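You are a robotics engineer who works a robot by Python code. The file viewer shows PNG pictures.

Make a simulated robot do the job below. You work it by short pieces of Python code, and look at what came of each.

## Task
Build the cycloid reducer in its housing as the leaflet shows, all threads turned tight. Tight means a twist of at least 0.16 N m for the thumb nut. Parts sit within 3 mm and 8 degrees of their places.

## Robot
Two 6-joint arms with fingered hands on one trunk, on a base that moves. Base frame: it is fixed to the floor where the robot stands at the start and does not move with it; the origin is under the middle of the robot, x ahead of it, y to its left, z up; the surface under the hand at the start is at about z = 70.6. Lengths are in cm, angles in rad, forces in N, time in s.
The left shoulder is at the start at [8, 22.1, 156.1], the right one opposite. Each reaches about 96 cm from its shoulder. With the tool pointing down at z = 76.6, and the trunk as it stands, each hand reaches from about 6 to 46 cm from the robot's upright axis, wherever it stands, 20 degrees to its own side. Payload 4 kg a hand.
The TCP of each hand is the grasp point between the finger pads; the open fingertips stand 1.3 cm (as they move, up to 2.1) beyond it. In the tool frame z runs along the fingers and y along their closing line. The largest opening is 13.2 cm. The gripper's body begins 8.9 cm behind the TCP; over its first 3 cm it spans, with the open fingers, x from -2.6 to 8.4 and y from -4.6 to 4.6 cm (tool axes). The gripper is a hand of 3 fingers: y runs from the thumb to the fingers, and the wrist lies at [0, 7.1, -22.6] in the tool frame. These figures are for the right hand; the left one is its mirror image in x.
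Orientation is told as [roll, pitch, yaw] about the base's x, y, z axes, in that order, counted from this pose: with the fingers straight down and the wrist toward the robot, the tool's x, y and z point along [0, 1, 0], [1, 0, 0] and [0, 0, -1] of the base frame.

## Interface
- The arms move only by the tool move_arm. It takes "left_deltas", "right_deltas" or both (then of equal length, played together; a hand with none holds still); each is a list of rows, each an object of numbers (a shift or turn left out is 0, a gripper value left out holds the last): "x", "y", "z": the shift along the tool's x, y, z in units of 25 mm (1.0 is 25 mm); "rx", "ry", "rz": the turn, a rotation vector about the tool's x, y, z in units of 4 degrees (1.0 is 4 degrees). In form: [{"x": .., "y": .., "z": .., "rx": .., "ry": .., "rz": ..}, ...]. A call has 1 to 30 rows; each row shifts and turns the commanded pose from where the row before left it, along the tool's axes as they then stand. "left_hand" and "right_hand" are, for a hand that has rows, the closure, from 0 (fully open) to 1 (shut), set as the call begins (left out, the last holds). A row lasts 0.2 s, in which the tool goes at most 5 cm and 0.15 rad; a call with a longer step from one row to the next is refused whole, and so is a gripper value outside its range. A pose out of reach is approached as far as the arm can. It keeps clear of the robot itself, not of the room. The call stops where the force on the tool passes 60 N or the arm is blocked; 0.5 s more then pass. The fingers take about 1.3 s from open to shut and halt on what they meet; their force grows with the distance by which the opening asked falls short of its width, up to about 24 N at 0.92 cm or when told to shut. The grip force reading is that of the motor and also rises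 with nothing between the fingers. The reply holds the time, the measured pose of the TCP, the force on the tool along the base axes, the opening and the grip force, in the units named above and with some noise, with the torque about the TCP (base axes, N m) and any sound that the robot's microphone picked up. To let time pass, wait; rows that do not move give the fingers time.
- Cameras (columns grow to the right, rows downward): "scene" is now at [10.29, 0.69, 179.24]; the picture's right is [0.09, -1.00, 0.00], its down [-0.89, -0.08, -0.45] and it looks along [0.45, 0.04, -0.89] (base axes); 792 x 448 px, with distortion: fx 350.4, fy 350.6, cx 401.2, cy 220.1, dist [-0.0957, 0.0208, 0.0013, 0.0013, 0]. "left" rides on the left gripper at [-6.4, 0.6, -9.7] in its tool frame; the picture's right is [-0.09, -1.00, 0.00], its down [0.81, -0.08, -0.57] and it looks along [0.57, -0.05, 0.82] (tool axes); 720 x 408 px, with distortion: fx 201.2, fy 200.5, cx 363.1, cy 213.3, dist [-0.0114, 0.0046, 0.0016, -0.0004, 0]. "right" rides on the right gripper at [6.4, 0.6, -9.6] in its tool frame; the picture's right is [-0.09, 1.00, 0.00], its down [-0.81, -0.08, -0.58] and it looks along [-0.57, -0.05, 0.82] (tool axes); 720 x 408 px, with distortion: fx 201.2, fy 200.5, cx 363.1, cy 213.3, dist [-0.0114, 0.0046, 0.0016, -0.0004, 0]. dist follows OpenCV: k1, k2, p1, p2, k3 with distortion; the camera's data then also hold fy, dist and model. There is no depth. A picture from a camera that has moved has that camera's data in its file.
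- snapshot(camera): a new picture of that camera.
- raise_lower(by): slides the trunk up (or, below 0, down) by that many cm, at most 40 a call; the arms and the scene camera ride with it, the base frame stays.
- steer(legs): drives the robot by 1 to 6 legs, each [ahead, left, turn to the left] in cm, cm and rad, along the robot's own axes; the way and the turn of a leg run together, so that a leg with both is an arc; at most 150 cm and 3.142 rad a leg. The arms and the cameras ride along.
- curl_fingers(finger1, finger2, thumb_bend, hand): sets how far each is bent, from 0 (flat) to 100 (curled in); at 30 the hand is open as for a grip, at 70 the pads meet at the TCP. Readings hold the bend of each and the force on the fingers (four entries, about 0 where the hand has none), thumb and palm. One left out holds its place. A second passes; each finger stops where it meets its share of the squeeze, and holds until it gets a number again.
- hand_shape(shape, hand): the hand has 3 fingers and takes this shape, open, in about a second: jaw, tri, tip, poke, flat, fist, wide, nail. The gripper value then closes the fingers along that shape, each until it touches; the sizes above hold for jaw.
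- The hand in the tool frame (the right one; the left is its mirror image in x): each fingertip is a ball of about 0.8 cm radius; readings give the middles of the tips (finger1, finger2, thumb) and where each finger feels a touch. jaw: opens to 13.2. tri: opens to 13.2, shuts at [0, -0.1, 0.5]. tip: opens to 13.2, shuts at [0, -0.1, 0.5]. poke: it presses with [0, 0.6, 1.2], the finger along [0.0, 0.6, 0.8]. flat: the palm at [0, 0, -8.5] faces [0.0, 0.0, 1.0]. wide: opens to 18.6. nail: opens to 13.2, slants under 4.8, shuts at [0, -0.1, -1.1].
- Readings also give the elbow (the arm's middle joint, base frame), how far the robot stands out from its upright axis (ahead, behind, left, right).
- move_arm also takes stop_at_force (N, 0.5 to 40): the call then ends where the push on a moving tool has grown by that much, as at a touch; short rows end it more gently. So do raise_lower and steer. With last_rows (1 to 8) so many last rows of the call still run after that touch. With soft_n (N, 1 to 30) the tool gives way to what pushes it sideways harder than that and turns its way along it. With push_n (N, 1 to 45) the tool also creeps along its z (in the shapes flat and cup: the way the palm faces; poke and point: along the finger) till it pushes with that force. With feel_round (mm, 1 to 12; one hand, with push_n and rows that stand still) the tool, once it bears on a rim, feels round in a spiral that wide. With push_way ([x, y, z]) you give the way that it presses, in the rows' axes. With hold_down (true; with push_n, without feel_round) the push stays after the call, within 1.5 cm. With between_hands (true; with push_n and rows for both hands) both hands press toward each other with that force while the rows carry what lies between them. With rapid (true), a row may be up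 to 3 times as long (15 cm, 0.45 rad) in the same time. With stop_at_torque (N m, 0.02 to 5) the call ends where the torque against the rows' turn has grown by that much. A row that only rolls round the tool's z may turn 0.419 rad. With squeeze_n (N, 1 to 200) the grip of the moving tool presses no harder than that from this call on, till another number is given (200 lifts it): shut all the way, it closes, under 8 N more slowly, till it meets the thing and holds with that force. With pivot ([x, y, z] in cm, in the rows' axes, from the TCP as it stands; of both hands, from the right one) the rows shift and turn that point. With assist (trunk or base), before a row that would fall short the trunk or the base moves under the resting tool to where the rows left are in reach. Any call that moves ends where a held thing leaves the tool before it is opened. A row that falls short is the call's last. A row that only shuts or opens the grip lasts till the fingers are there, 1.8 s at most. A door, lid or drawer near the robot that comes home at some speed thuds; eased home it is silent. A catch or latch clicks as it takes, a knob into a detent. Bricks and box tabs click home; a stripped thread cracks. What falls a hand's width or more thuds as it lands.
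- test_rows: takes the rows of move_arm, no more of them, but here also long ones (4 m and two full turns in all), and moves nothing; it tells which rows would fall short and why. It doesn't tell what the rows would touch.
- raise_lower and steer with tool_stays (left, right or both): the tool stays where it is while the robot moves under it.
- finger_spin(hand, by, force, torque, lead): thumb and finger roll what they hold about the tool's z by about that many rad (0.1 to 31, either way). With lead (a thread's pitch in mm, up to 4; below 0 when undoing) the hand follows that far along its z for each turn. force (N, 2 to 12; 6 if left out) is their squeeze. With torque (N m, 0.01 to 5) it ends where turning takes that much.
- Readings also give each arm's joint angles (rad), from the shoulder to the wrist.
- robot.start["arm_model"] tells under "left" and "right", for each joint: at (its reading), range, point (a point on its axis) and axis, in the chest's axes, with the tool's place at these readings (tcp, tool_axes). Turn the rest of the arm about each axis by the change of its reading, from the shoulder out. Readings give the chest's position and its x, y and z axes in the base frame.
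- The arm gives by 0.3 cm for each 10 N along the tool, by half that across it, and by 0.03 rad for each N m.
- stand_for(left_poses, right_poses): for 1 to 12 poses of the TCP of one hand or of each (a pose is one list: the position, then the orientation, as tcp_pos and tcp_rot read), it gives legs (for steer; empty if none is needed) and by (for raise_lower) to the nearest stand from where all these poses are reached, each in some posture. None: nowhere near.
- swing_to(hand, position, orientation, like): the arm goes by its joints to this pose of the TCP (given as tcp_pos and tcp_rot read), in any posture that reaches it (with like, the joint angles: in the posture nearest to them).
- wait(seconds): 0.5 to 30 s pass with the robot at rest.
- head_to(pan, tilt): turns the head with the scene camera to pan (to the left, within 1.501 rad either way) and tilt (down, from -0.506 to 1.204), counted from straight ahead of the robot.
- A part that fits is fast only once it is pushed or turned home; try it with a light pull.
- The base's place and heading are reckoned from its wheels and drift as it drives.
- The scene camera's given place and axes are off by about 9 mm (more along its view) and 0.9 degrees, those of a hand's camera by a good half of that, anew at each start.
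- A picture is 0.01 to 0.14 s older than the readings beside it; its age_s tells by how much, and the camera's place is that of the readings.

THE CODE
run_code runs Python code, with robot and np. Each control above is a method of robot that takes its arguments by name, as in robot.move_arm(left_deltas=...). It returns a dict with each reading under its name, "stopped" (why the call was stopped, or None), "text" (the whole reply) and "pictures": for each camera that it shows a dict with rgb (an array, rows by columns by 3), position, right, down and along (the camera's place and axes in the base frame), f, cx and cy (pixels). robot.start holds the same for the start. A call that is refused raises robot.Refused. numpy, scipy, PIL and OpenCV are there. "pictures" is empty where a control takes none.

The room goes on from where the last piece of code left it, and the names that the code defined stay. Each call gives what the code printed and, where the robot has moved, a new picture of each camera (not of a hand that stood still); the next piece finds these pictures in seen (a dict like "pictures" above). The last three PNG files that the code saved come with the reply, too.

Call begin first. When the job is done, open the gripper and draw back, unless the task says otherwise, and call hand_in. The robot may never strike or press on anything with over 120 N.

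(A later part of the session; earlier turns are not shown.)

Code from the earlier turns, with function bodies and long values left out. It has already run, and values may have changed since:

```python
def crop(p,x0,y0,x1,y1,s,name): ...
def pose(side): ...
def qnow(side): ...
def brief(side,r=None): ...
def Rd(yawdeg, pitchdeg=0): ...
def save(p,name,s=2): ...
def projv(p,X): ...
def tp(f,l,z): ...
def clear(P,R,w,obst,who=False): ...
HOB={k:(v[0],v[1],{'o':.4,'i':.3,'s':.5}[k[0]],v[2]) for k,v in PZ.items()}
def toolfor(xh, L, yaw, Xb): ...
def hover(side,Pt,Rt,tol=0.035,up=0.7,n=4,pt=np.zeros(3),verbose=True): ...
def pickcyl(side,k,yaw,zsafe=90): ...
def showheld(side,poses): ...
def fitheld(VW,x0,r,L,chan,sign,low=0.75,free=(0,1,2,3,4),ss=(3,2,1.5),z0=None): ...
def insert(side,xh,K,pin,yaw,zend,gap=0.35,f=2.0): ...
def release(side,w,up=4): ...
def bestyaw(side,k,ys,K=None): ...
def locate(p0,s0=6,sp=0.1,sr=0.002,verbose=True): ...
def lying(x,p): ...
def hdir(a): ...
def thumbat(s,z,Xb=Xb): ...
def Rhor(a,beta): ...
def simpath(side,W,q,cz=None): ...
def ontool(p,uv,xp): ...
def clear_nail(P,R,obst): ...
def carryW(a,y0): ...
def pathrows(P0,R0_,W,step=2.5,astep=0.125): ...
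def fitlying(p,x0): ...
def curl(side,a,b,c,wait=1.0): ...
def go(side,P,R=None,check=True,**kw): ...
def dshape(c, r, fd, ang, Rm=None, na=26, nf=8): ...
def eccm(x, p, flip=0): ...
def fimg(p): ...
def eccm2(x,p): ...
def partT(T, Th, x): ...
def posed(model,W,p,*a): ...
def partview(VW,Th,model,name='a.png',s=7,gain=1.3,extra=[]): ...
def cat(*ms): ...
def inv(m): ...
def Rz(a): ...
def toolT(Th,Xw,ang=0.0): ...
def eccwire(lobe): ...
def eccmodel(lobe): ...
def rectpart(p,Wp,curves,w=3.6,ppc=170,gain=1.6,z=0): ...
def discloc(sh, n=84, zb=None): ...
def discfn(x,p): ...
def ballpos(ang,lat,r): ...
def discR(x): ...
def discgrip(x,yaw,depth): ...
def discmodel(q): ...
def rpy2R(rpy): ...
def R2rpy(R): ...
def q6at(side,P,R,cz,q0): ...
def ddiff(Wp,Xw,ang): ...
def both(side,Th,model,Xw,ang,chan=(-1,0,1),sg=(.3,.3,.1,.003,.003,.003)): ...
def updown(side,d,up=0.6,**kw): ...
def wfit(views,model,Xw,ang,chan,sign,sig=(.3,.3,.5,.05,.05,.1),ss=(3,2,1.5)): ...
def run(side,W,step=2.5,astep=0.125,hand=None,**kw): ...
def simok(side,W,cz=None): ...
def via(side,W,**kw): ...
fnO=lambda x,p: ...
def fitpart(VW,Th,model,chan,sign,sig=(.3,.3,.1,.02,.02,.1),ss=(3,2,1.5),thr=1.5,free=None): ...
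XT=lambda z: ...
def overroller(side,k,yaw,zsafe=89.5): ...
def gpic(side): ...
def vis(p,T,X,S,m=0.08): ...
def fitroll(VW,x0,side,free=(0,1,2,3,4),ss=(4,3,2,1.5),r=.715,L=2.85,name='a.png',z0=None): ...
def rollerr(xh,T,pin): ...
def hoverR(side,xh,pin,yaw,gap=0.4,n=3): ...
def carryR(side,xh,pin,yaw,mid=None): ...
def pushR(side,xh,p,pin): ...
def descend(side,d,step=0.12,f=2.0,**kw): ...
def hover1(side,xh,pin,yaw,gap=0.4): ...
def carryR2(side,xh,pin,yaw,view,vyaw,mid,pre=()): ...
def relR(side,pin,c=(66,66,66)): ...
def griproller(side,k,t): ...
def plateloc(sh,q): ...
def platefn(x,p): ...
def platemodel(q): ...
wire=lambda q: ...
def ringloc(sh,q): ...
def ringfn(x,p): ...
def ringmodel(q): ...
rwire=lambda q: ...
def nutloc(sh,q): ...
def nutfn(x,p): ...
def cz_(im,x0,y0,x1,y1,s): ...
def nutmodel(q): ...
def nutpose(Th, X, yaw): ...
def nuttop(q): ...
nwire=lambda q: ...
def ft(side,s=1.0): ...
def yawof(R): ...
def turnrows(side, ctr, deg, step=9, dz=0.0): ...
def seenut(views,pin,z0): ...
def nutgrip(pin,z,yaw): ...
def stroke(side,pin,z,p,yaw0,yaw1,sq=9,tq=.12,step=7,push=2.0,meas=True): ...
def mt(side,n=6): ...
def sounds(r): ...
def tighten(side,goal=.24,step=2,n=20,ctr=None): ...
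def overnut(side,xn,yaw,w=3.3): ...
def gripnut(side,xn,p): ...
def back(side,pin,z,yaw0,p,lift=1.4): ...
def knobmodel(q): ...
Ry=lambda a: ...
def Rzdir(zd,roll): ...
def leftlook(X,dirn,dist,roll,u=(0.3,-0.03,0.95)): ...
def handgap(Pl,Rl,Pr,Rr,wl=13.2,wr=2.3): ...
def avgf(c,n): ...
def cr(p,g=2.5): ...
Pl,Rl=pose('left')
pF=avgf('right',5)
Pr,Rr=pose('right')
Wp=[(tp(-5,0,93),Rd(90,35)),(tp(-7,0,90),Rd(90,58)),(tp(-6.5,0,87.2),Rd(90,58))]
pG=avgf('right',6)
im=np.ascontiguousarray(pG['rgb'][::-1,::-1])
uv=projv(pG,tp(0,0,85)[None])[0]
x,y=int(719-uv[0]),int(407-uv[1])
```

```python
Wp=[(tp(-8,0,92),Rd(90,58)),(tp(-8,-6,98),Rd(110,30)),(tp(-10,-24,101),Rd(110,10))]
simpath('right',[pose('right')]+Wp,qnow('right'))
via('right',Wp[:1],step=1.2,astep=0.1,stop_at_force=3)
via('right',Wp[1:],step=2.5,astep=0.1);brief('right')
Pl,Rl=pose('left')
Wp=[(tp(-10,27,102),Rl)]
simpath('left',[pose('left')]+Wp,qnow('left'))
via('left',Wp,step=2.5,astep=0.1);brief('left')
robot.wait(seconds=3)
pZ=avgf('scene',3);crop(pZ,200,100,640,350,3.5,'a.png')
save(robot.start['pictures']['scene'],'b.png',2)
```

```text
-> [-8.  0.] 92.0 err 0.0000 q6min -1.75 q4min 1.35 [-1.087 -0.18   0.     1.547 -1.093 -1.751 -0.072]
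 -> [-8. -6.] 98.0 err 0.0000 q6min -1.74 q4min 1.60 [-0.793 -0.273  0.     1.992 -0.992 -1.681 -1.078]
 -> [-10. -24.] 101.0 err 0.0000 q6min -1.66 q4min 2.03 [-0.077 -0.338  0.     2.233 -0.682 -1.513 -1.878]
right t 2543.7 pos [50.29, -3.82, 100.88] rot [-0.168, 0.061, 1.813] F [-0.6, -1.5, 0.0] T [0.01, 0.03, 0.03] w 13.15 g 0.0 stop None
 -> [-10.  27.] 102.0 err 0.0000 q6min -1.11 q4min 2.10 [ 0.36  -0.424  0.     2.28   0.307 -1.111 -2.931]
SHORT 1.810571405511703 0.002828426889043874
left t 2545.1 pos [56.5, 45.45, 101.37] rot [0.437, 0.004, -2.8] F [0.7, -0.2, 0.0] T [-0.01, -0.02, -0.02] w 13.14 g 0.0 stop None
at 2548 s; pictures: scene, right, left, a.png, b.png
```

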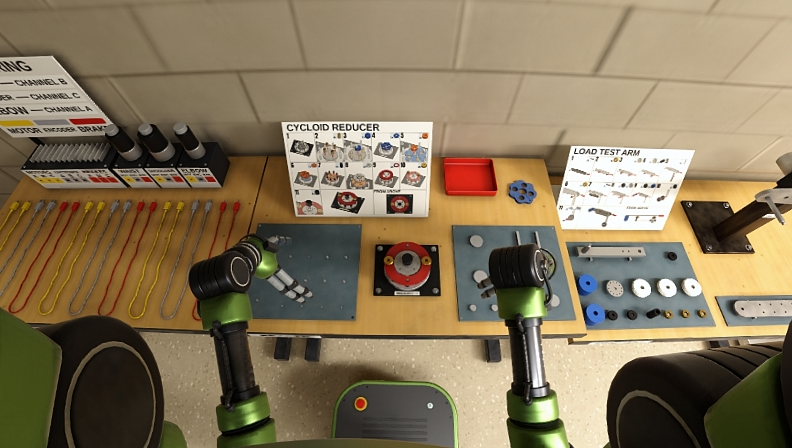

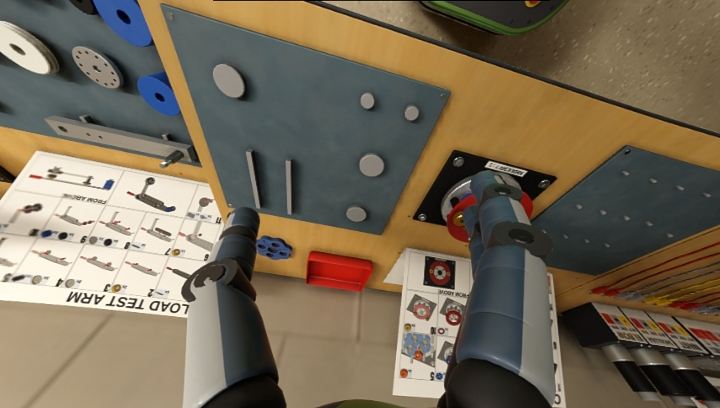

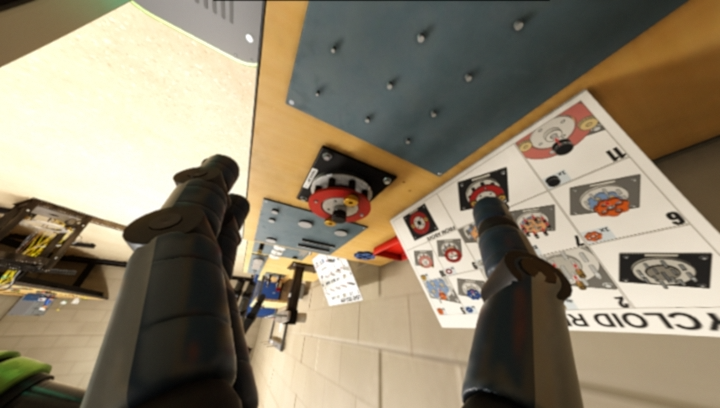

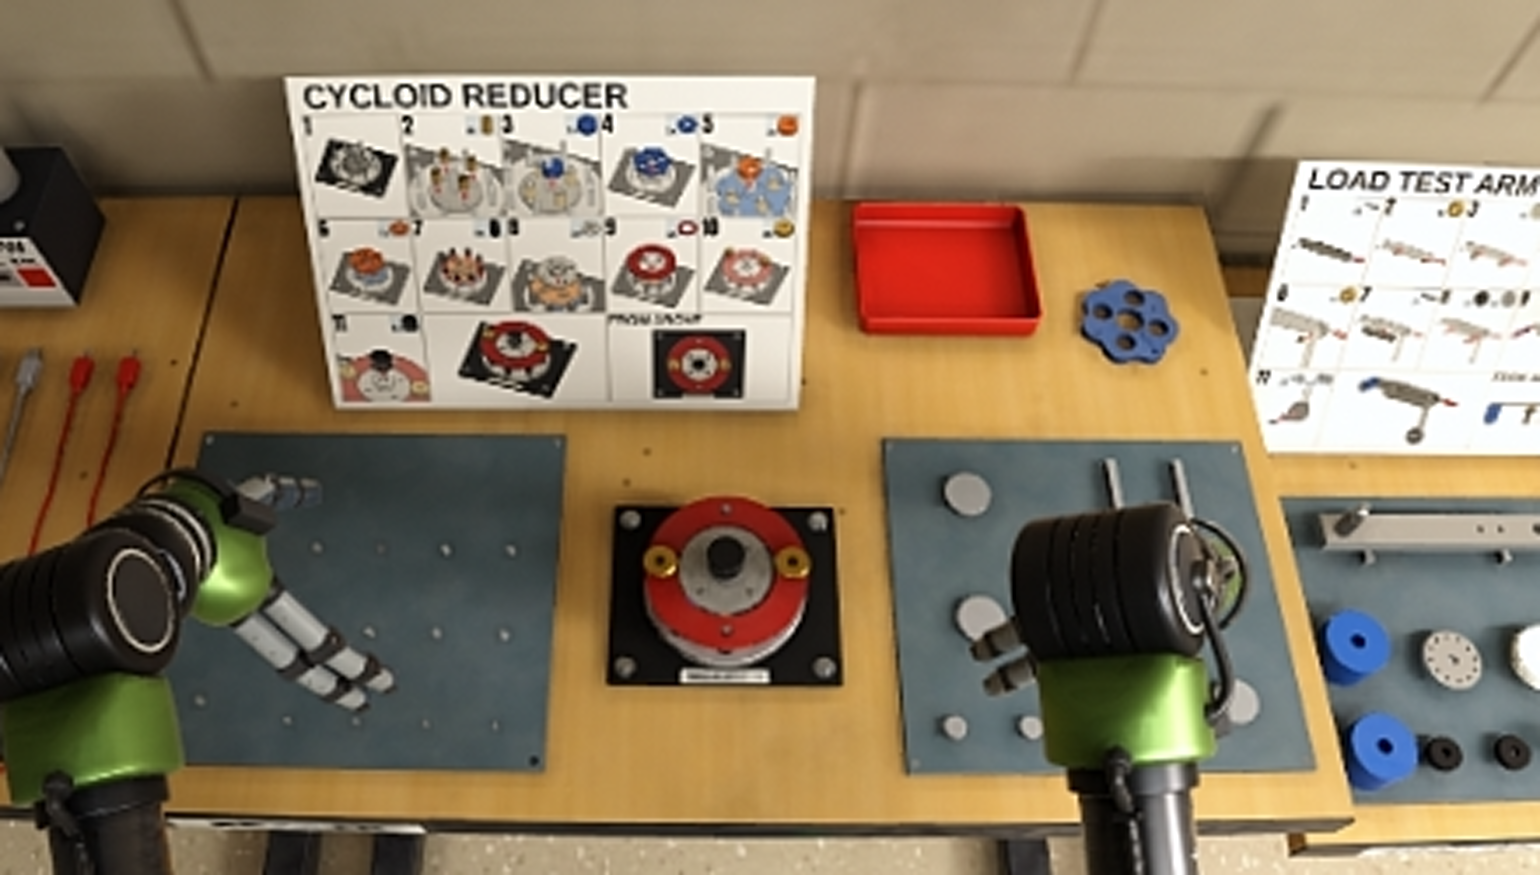

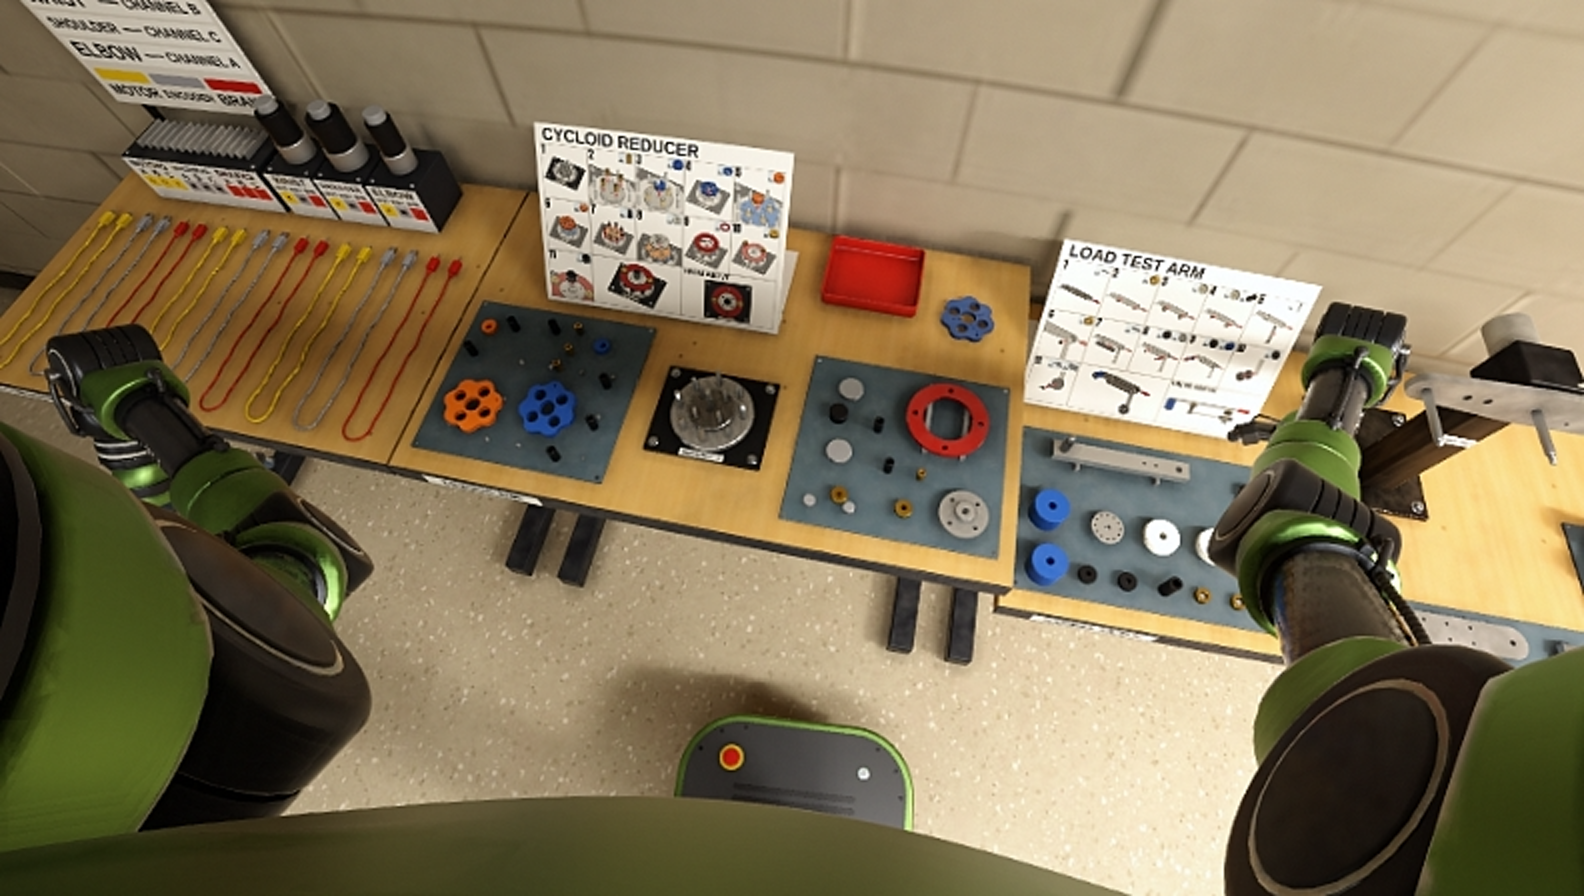

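Request:
hand_in()

```text
Handed in.
```

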